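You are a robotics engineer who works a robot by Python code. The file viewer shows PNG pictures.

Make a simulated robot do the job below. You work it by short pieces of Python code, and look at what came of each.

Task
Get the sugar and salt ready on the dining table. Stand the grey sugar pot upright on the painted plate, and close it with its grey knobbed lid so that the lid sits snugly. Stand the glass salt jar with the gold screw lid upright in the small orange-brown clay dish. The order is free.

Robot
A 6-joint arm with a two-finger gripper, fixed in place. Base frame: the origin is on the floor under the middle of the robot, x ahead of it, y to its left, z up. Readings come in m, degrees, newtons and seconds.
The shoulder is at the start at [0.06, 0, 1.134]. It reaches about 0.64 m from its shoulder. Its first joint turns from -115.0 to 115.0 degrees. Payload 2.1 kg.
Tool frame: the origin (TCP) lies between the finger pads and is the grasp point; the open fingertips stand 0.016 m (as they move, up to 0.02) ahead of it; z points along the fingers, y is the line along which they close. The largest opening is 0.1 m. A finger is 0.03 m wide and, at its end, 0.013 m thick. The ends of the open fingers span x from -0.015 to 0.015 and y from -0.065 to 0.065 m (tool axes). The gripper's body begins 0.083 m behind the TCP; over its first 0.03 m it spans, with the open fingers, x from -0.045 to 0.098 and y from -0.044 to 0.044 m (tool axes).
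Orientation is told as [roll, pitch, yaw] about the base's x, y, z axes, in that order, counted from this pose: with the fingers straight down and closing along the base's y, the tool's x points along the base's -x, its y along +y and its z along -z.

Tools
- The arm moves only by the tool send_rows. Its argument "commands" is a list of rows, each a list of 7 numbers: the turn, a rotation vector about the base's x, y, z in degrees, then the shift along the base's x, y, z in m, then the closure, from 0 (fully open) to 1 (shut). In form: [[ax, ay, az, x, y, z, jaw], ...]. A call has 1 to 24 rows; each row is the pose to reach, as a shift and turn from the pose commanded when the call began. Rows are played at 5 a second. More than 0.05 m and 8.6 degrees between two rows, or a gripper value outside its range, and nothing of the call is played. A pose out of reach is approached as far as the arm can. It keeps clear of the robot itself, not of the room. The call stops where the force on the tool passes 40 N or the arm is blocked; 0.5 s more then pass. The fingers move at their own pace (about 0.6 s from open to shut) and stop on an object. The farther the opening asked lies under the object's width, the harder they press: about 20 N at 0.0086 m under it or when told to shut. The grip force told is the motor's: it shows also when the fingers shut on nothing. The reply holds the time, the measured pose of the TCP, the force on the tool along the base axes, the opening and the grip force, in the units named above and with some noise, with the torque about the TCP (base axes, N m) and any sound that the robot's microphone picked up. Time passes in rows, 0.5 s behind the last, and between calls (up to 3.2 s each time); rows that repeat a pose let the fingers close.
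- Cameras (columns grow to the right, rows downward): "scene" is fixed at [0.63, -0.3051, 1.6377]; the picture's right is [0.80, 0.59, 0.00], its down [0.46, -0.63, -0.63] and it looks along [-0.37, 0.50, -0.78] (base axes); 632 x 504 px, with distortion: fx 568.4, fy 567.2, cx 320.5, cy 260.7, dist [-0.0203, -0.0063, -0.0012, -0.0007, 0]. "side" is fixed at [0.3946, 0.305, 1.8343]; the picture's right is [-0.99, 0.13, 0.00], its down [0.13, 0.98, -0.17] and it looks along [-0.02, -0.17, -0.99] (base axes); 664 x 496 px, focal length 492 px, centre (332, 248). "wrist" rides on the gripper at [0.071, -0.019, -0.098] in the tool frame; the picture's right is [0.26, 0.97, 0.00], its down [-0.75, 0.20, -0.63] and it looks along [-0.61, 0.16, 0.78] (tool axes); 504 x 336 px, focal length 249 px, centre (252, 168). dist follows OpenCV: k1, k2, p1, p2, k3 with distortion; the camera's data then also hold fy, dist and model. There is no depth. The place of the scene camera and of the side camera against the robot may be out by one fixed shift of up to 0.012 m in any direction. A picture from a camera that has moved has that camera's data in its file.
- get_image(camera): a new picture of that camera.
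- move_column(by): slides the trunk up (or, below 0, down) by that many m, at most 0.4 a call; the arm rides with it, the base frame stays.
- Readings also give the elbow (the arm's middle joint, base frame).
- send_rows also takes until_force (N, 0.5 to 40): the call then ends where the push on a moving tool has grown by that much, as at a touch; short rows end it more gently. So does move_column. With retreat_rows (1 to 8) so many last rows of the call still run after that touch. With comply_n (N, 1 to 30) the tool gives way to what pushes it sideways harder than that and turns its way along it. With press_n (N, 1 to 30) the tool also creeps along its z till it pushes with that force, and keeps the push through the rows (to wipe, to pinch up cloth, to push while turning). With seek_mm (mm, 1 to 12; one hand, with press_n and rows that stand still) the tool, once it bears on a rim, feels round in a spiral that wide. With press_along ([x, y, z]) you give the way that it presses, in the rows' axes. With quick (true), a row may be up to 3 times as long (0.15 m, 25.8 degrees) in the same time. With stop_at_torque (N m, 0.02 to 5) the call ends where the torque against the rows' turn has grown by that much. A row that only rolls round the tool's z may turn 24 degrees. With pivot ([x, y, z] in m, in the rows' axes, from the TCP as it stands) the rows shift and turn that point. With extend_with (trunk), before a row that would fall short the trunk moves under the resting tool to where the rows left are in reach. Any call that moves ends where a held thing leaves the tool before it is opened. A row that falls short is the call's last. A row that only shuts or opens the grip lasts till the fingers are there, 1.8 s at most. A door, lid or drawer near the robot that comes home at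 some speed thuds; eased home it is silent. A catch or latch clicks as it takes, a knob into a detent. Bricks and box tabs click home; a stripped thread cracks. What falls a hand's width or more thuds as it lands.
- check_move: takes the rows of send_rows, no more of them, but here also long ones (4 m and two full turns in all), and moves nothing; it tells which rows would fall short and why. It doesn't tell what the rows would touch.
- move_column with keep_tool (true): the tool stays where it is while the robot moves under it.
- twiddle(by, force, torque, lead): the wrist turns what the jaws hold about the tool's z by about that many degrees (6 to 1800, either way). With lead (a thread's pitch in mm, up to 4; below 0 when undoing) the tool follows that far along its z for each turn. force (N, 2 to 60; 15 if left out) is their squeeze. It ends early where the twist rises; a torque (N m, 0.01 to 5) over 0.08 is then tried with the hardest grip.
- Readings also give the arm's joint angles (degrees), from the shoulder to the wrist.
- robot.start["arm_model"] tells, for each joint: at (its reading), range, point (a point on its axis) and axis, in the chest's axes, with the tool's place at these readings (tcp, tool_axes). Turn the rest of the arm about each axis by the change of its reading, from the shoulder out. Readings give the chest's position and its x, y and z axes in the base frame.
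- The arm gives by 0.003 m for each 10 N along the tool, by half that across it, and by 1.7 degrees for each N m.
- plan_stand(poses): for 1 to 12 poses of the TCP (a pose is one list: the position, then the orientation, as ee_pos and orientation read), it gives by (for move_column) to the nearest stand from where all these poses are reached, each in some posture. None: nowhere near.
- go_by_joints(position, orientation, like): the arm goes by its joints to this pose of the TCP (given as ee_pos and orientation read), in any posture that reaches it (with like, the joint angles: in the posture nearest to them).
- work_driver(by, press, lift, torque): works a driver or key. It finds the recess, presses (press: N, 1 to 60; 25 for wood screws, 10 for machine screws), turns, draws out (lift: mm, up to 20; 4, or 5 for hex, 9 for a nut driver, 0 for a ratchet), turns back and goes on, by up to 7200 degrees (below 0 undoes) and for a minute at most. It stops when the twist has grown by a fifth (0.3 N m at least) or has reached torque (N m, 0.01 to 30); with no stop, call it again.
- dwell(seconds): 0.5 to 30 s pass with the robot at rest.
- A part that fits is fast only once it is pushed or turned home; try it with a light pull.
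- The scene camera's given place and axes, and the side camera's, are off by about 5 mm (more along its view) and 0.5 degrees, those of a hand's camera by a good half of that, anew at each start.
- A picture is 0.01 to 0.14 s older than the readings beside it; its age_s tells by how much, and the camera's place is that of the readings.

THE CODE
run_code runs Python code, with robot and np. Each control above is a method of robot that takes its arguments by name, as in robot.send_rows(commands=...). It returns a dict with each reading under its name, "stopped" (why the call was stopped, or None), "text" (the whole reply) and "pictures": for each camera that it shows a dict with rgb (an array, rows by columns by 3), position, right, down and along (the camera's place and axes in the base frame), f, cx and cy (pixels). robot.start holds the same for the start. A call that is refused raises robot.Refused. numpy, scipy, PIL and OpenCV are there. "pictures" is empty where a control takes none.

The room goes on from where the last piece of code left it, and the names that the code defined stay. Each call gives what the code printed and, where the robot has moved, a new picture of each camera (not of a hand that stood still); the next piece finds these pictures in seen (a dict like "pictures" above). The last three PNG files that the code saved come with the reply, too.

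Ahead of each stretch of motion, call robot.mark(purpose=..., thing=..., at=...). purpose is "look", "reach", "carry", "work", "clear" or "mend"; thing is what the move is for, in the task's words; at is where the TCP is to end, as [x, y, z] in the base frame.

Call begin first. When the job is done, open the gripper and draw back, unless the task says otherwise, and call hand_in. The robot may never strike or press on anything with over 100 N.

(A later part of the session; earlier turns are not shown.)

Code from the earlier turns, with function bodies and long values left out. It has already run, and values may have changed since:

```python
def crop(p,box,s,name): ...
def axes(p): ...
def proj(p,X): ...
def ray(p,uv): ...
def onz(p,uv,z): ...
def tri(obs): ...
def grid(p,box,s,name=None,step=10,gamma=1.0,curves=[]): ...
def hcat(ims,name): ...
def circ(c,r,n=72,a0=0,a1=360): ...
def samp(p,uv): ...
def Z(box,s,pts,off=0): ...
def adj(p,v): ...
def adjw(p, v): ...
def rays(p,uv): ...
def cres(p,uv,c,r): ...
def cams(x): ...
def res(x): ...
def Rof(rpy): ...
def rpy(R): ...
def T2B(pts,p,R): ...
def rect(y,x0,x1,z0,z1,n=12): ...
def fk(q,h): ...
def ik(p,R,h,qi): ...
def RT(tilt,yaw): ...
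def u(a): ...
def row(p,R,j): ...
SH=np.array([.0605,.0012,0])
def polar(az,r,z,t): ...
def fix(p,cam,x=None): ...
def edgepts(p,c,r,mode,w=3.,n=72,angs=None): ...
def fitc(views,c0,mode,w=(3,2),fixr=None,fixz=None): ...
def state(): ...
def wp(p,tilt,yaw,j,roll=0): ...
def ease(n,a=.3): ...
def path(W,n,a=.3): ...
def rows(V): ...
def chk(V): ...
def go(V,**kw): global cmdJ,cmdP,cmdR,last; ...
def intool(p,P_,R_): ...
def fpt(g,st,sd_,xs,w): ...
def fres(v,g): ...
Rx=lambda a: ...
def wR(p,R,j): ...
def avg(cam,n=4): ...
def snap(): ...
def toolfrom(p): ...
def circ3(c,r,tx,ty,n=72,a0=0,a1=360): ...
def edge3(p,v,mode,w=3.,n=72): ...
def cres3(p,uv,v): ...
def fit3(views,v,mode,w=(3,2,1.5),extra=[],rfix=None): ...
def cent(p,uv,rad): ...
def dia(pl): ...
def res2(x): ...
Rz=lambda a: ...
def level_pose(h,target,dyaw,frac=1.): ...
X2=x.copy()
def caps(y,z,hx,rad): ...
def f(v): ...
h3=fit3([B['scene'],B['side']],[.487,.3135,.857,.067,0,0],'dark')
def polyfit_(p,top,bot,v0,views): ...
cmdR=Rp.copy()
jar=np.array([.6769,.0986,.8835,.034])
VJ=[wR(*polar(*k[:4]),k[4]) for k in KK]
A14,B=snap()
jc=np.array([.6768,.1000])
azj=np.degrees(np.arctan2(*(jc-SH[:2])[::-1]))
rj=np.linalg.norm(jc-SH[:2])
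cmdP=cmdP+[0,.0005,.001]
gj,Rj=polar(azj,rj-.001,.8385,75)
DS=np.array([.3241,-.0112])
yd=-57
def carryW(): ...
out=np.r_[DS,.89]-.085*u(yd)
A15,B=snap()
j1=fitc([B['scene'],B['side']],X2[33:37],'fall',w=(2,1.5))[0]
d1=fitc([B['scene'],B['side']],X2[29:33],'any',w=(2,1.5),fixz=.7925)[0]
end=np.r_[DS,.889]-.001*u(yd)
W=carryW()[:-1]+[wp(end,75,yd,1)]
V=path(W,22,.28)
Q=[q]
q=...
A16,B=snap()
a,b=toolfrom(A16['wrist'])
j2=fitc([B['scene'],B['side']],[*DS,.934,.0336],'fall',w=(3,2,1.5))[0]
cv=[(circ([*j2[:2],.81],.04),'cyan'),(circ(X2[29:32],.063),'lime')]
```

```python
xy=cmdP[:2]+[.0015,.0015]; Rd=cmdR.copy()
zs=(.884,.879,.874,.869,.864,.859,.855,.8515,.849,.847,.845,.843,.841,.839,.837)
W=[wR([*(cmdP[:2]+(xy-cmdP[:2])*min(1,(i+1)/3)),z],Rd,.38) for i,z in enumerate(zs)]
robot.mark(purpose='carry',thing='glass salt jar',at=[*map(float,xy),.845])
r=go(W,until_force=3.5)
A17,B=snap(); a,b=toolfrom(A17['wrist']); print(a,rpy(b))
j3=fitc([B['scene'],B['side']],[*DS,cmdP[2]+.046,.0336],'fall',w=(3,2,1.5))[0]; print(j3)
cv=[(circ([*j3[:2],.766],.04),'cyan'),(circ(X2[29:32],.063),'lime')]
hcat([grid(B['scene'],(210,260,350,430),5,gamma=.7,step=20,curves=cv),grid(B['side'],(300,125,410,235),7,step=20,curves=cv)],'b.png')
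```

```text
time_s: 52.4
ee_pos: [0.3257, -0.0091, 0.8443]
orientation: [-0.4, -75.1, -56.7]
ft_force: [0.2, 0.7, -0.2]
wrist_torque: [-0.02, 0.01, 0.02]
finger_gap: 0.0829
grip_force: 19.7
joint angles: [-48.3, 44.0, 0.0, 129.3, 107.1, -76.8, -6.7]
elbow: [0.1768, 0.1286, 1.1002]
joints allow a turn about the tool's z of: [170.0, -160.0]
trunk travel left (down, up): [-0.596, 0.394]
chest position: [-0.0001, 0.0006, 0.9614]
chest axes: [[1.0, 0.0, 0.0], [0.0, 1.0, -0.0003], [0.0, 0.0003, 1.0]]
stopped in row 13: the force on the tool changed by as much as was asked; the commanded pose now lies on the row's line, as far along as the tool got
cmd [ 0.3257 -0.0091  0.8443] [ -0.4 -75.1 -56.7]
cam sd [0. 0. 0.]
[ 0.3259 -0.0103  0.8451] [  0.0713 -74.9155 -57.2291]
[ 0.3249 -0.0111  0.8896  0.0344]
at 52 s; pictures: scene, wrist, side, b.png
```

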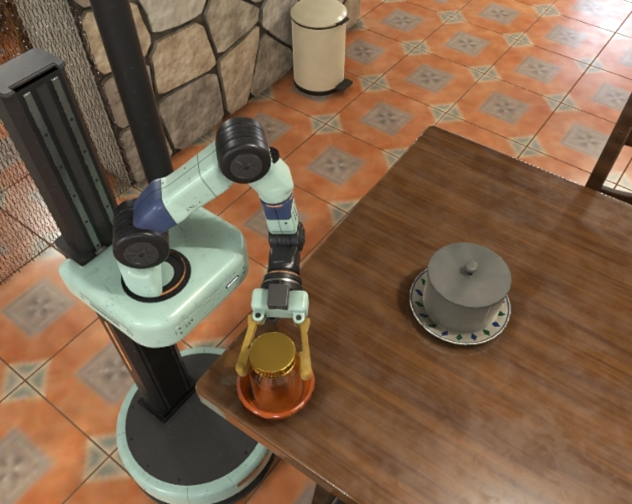

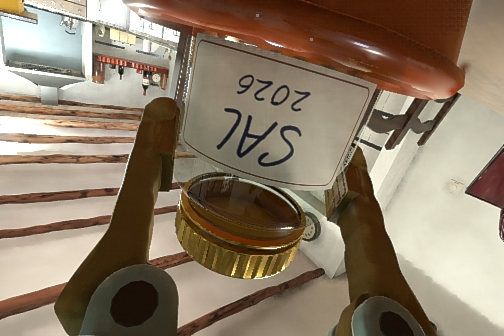

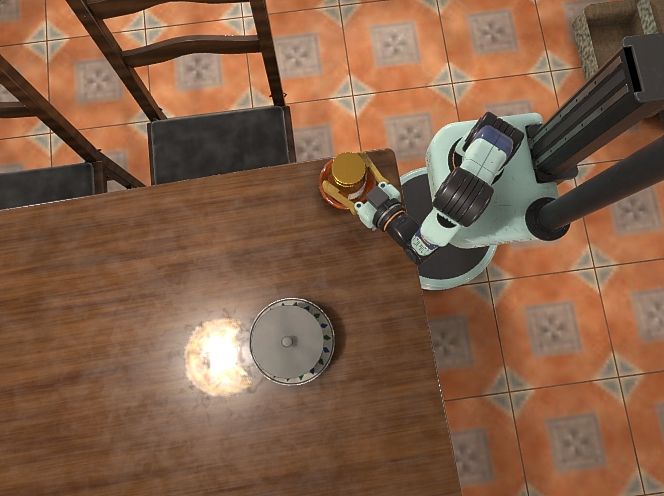

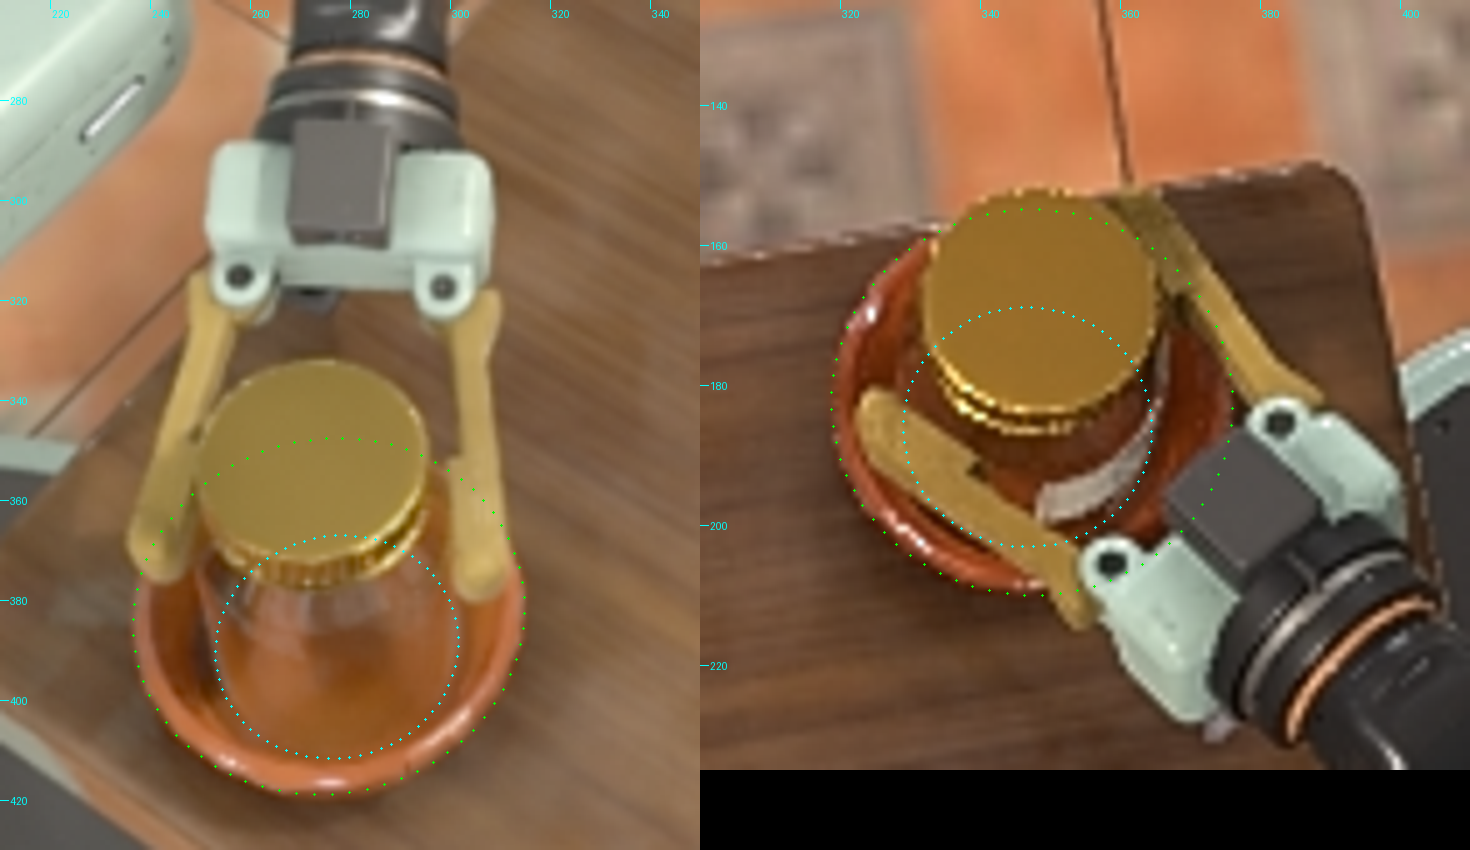

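```python
cmdP=np.r_[xy,.845]; cmdR=Rd.copy(); p0=cmdP.copy()
out=p0-.115*u(yd)+[0,0,.125]
robot.mark(purpose='clear',thing='glass salt jar',at=out.tolist())
cmdJ=0.
V=[wR(p0,Rd,0)]+list(path([wR(p0-.05*u(yd)+[0,0,.03],Rd,0),wp(out,66,yd,0)],10))
r=go(V)
A18,B=snap()
j4=fitc([B['scene'],B['side']],j3,'fall',w=(2,1.5))[0]; print('jar',j4)
print('dish',fitc([B['scene'],B['side']],X2[29:33],'any',w=(2,1.5),fixz=.7925)[0])
print('plate',fitc([B['scene'],B['side']],[*X2[41:43],.782,.0904],'fall',w=(1.5,1.2))[0],X2[41:43])
l7=fit3([B['scene'],B['side']],[*h3[:2],.8655,.07,0,0],'any',w=(1.5,1.2)); print('pot rim',h3[:4])
cv=[(circ3(h3[:3]+[0,0,.008],.07,0,0),'lime'),(circ(X2[29:32],.063),'lime')]
grid(B['scene'],(220,220,530,430),4,'a.png',gamma=.7,step=20)
grid(B['side'],(230,135,400,400),4,'b.png',step=20,curves=cv)
```

```text
time_s: 55.5
ee_pos: [0.2625, 0.0874, 0.97]
orientation: [0.0, -66.2, -56.8]
ft_force: [0.5, -0.1, -0.7]
wrist_torque: [-0.05, 0.04, 0.01]
finger_gap: 0.1
grip_force: 0.2
joint angles: [-70.1, 17.9, 0.0, 110.7, 132.1, -100.4, -39.4]
elbow: [0.0936, 0.0883, 1.1586]
joints allow a turn about the tool's z of: [210.0, -130.0]
trunk travel left (down, up): [-0.596, 0.394]
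chest position: [-0.0002, 0.0005, 0.9614]
chest axes: [[1.0, 0.0, 0.0001], [0.0, 1.0, -0.0002], [-0.0001, 0.0002, 1.0]]
cmd [0.2624 0.0876 0.97  ] [  0. -66. -57.]
cam sd [0. 0. 0.]
jar [ 0.3257 -0.0106  0.89    0.0344]
dish [ 0.324  -0.012   0.7925  0.0625]
plate [0.4872 0.3131 0.7814 0.0908] [0.487  0.3131]
[0.4882 0.3125 0.8656 0.0699] [-0.9648 -0.8859] 0.23678582973922468
pot rim [0.487  0.3136 0.8575 0.0673]
at 55 s; pictures: scene, wrist, side, a.png, b.png
```

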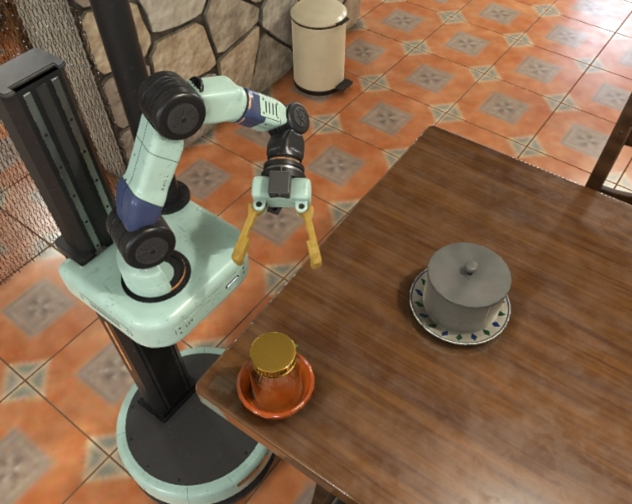

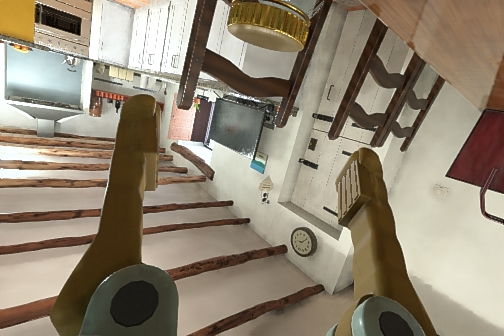

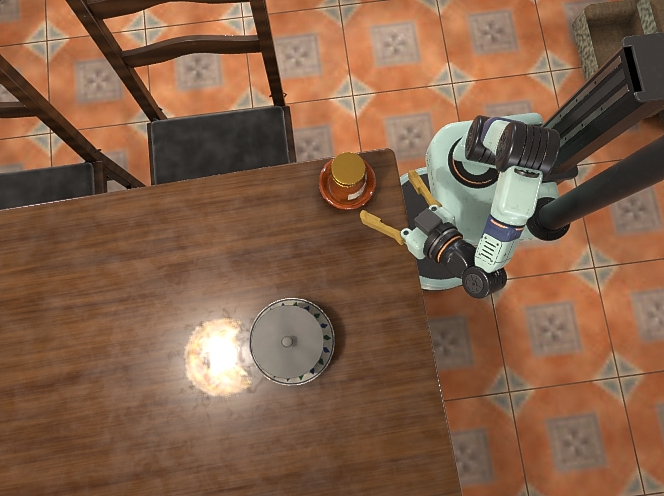

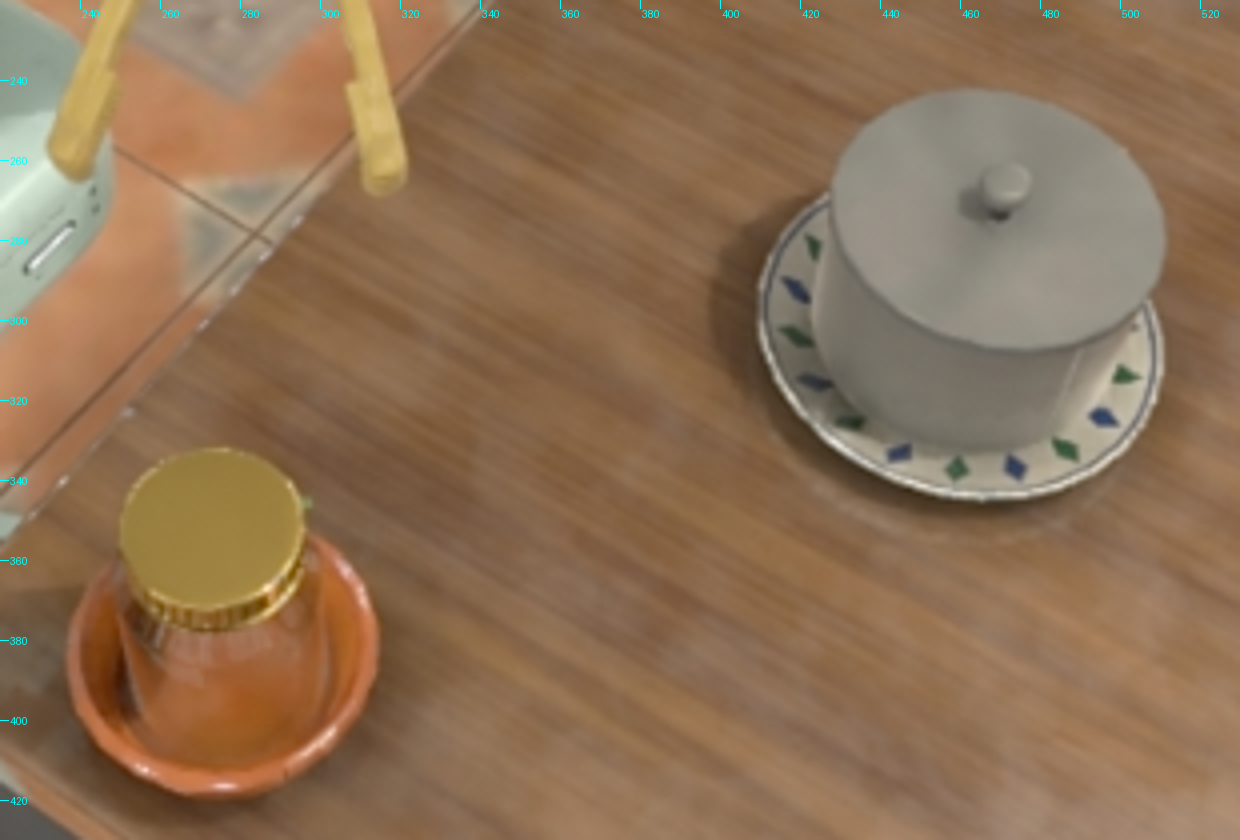

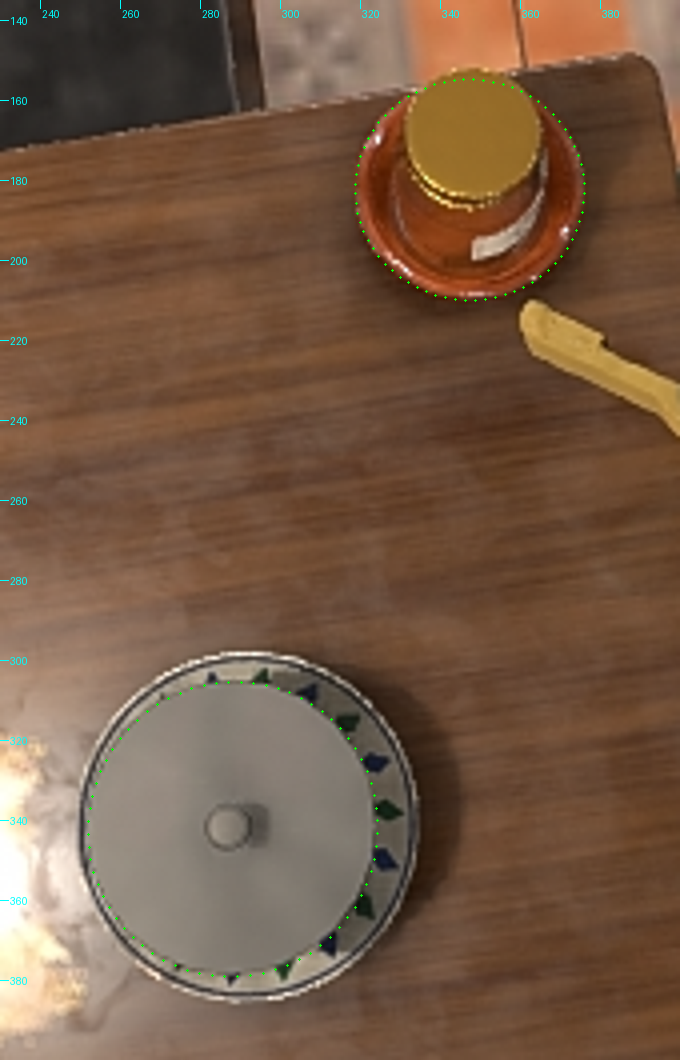

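Request:
hand_in()

```text
Handed in.
```

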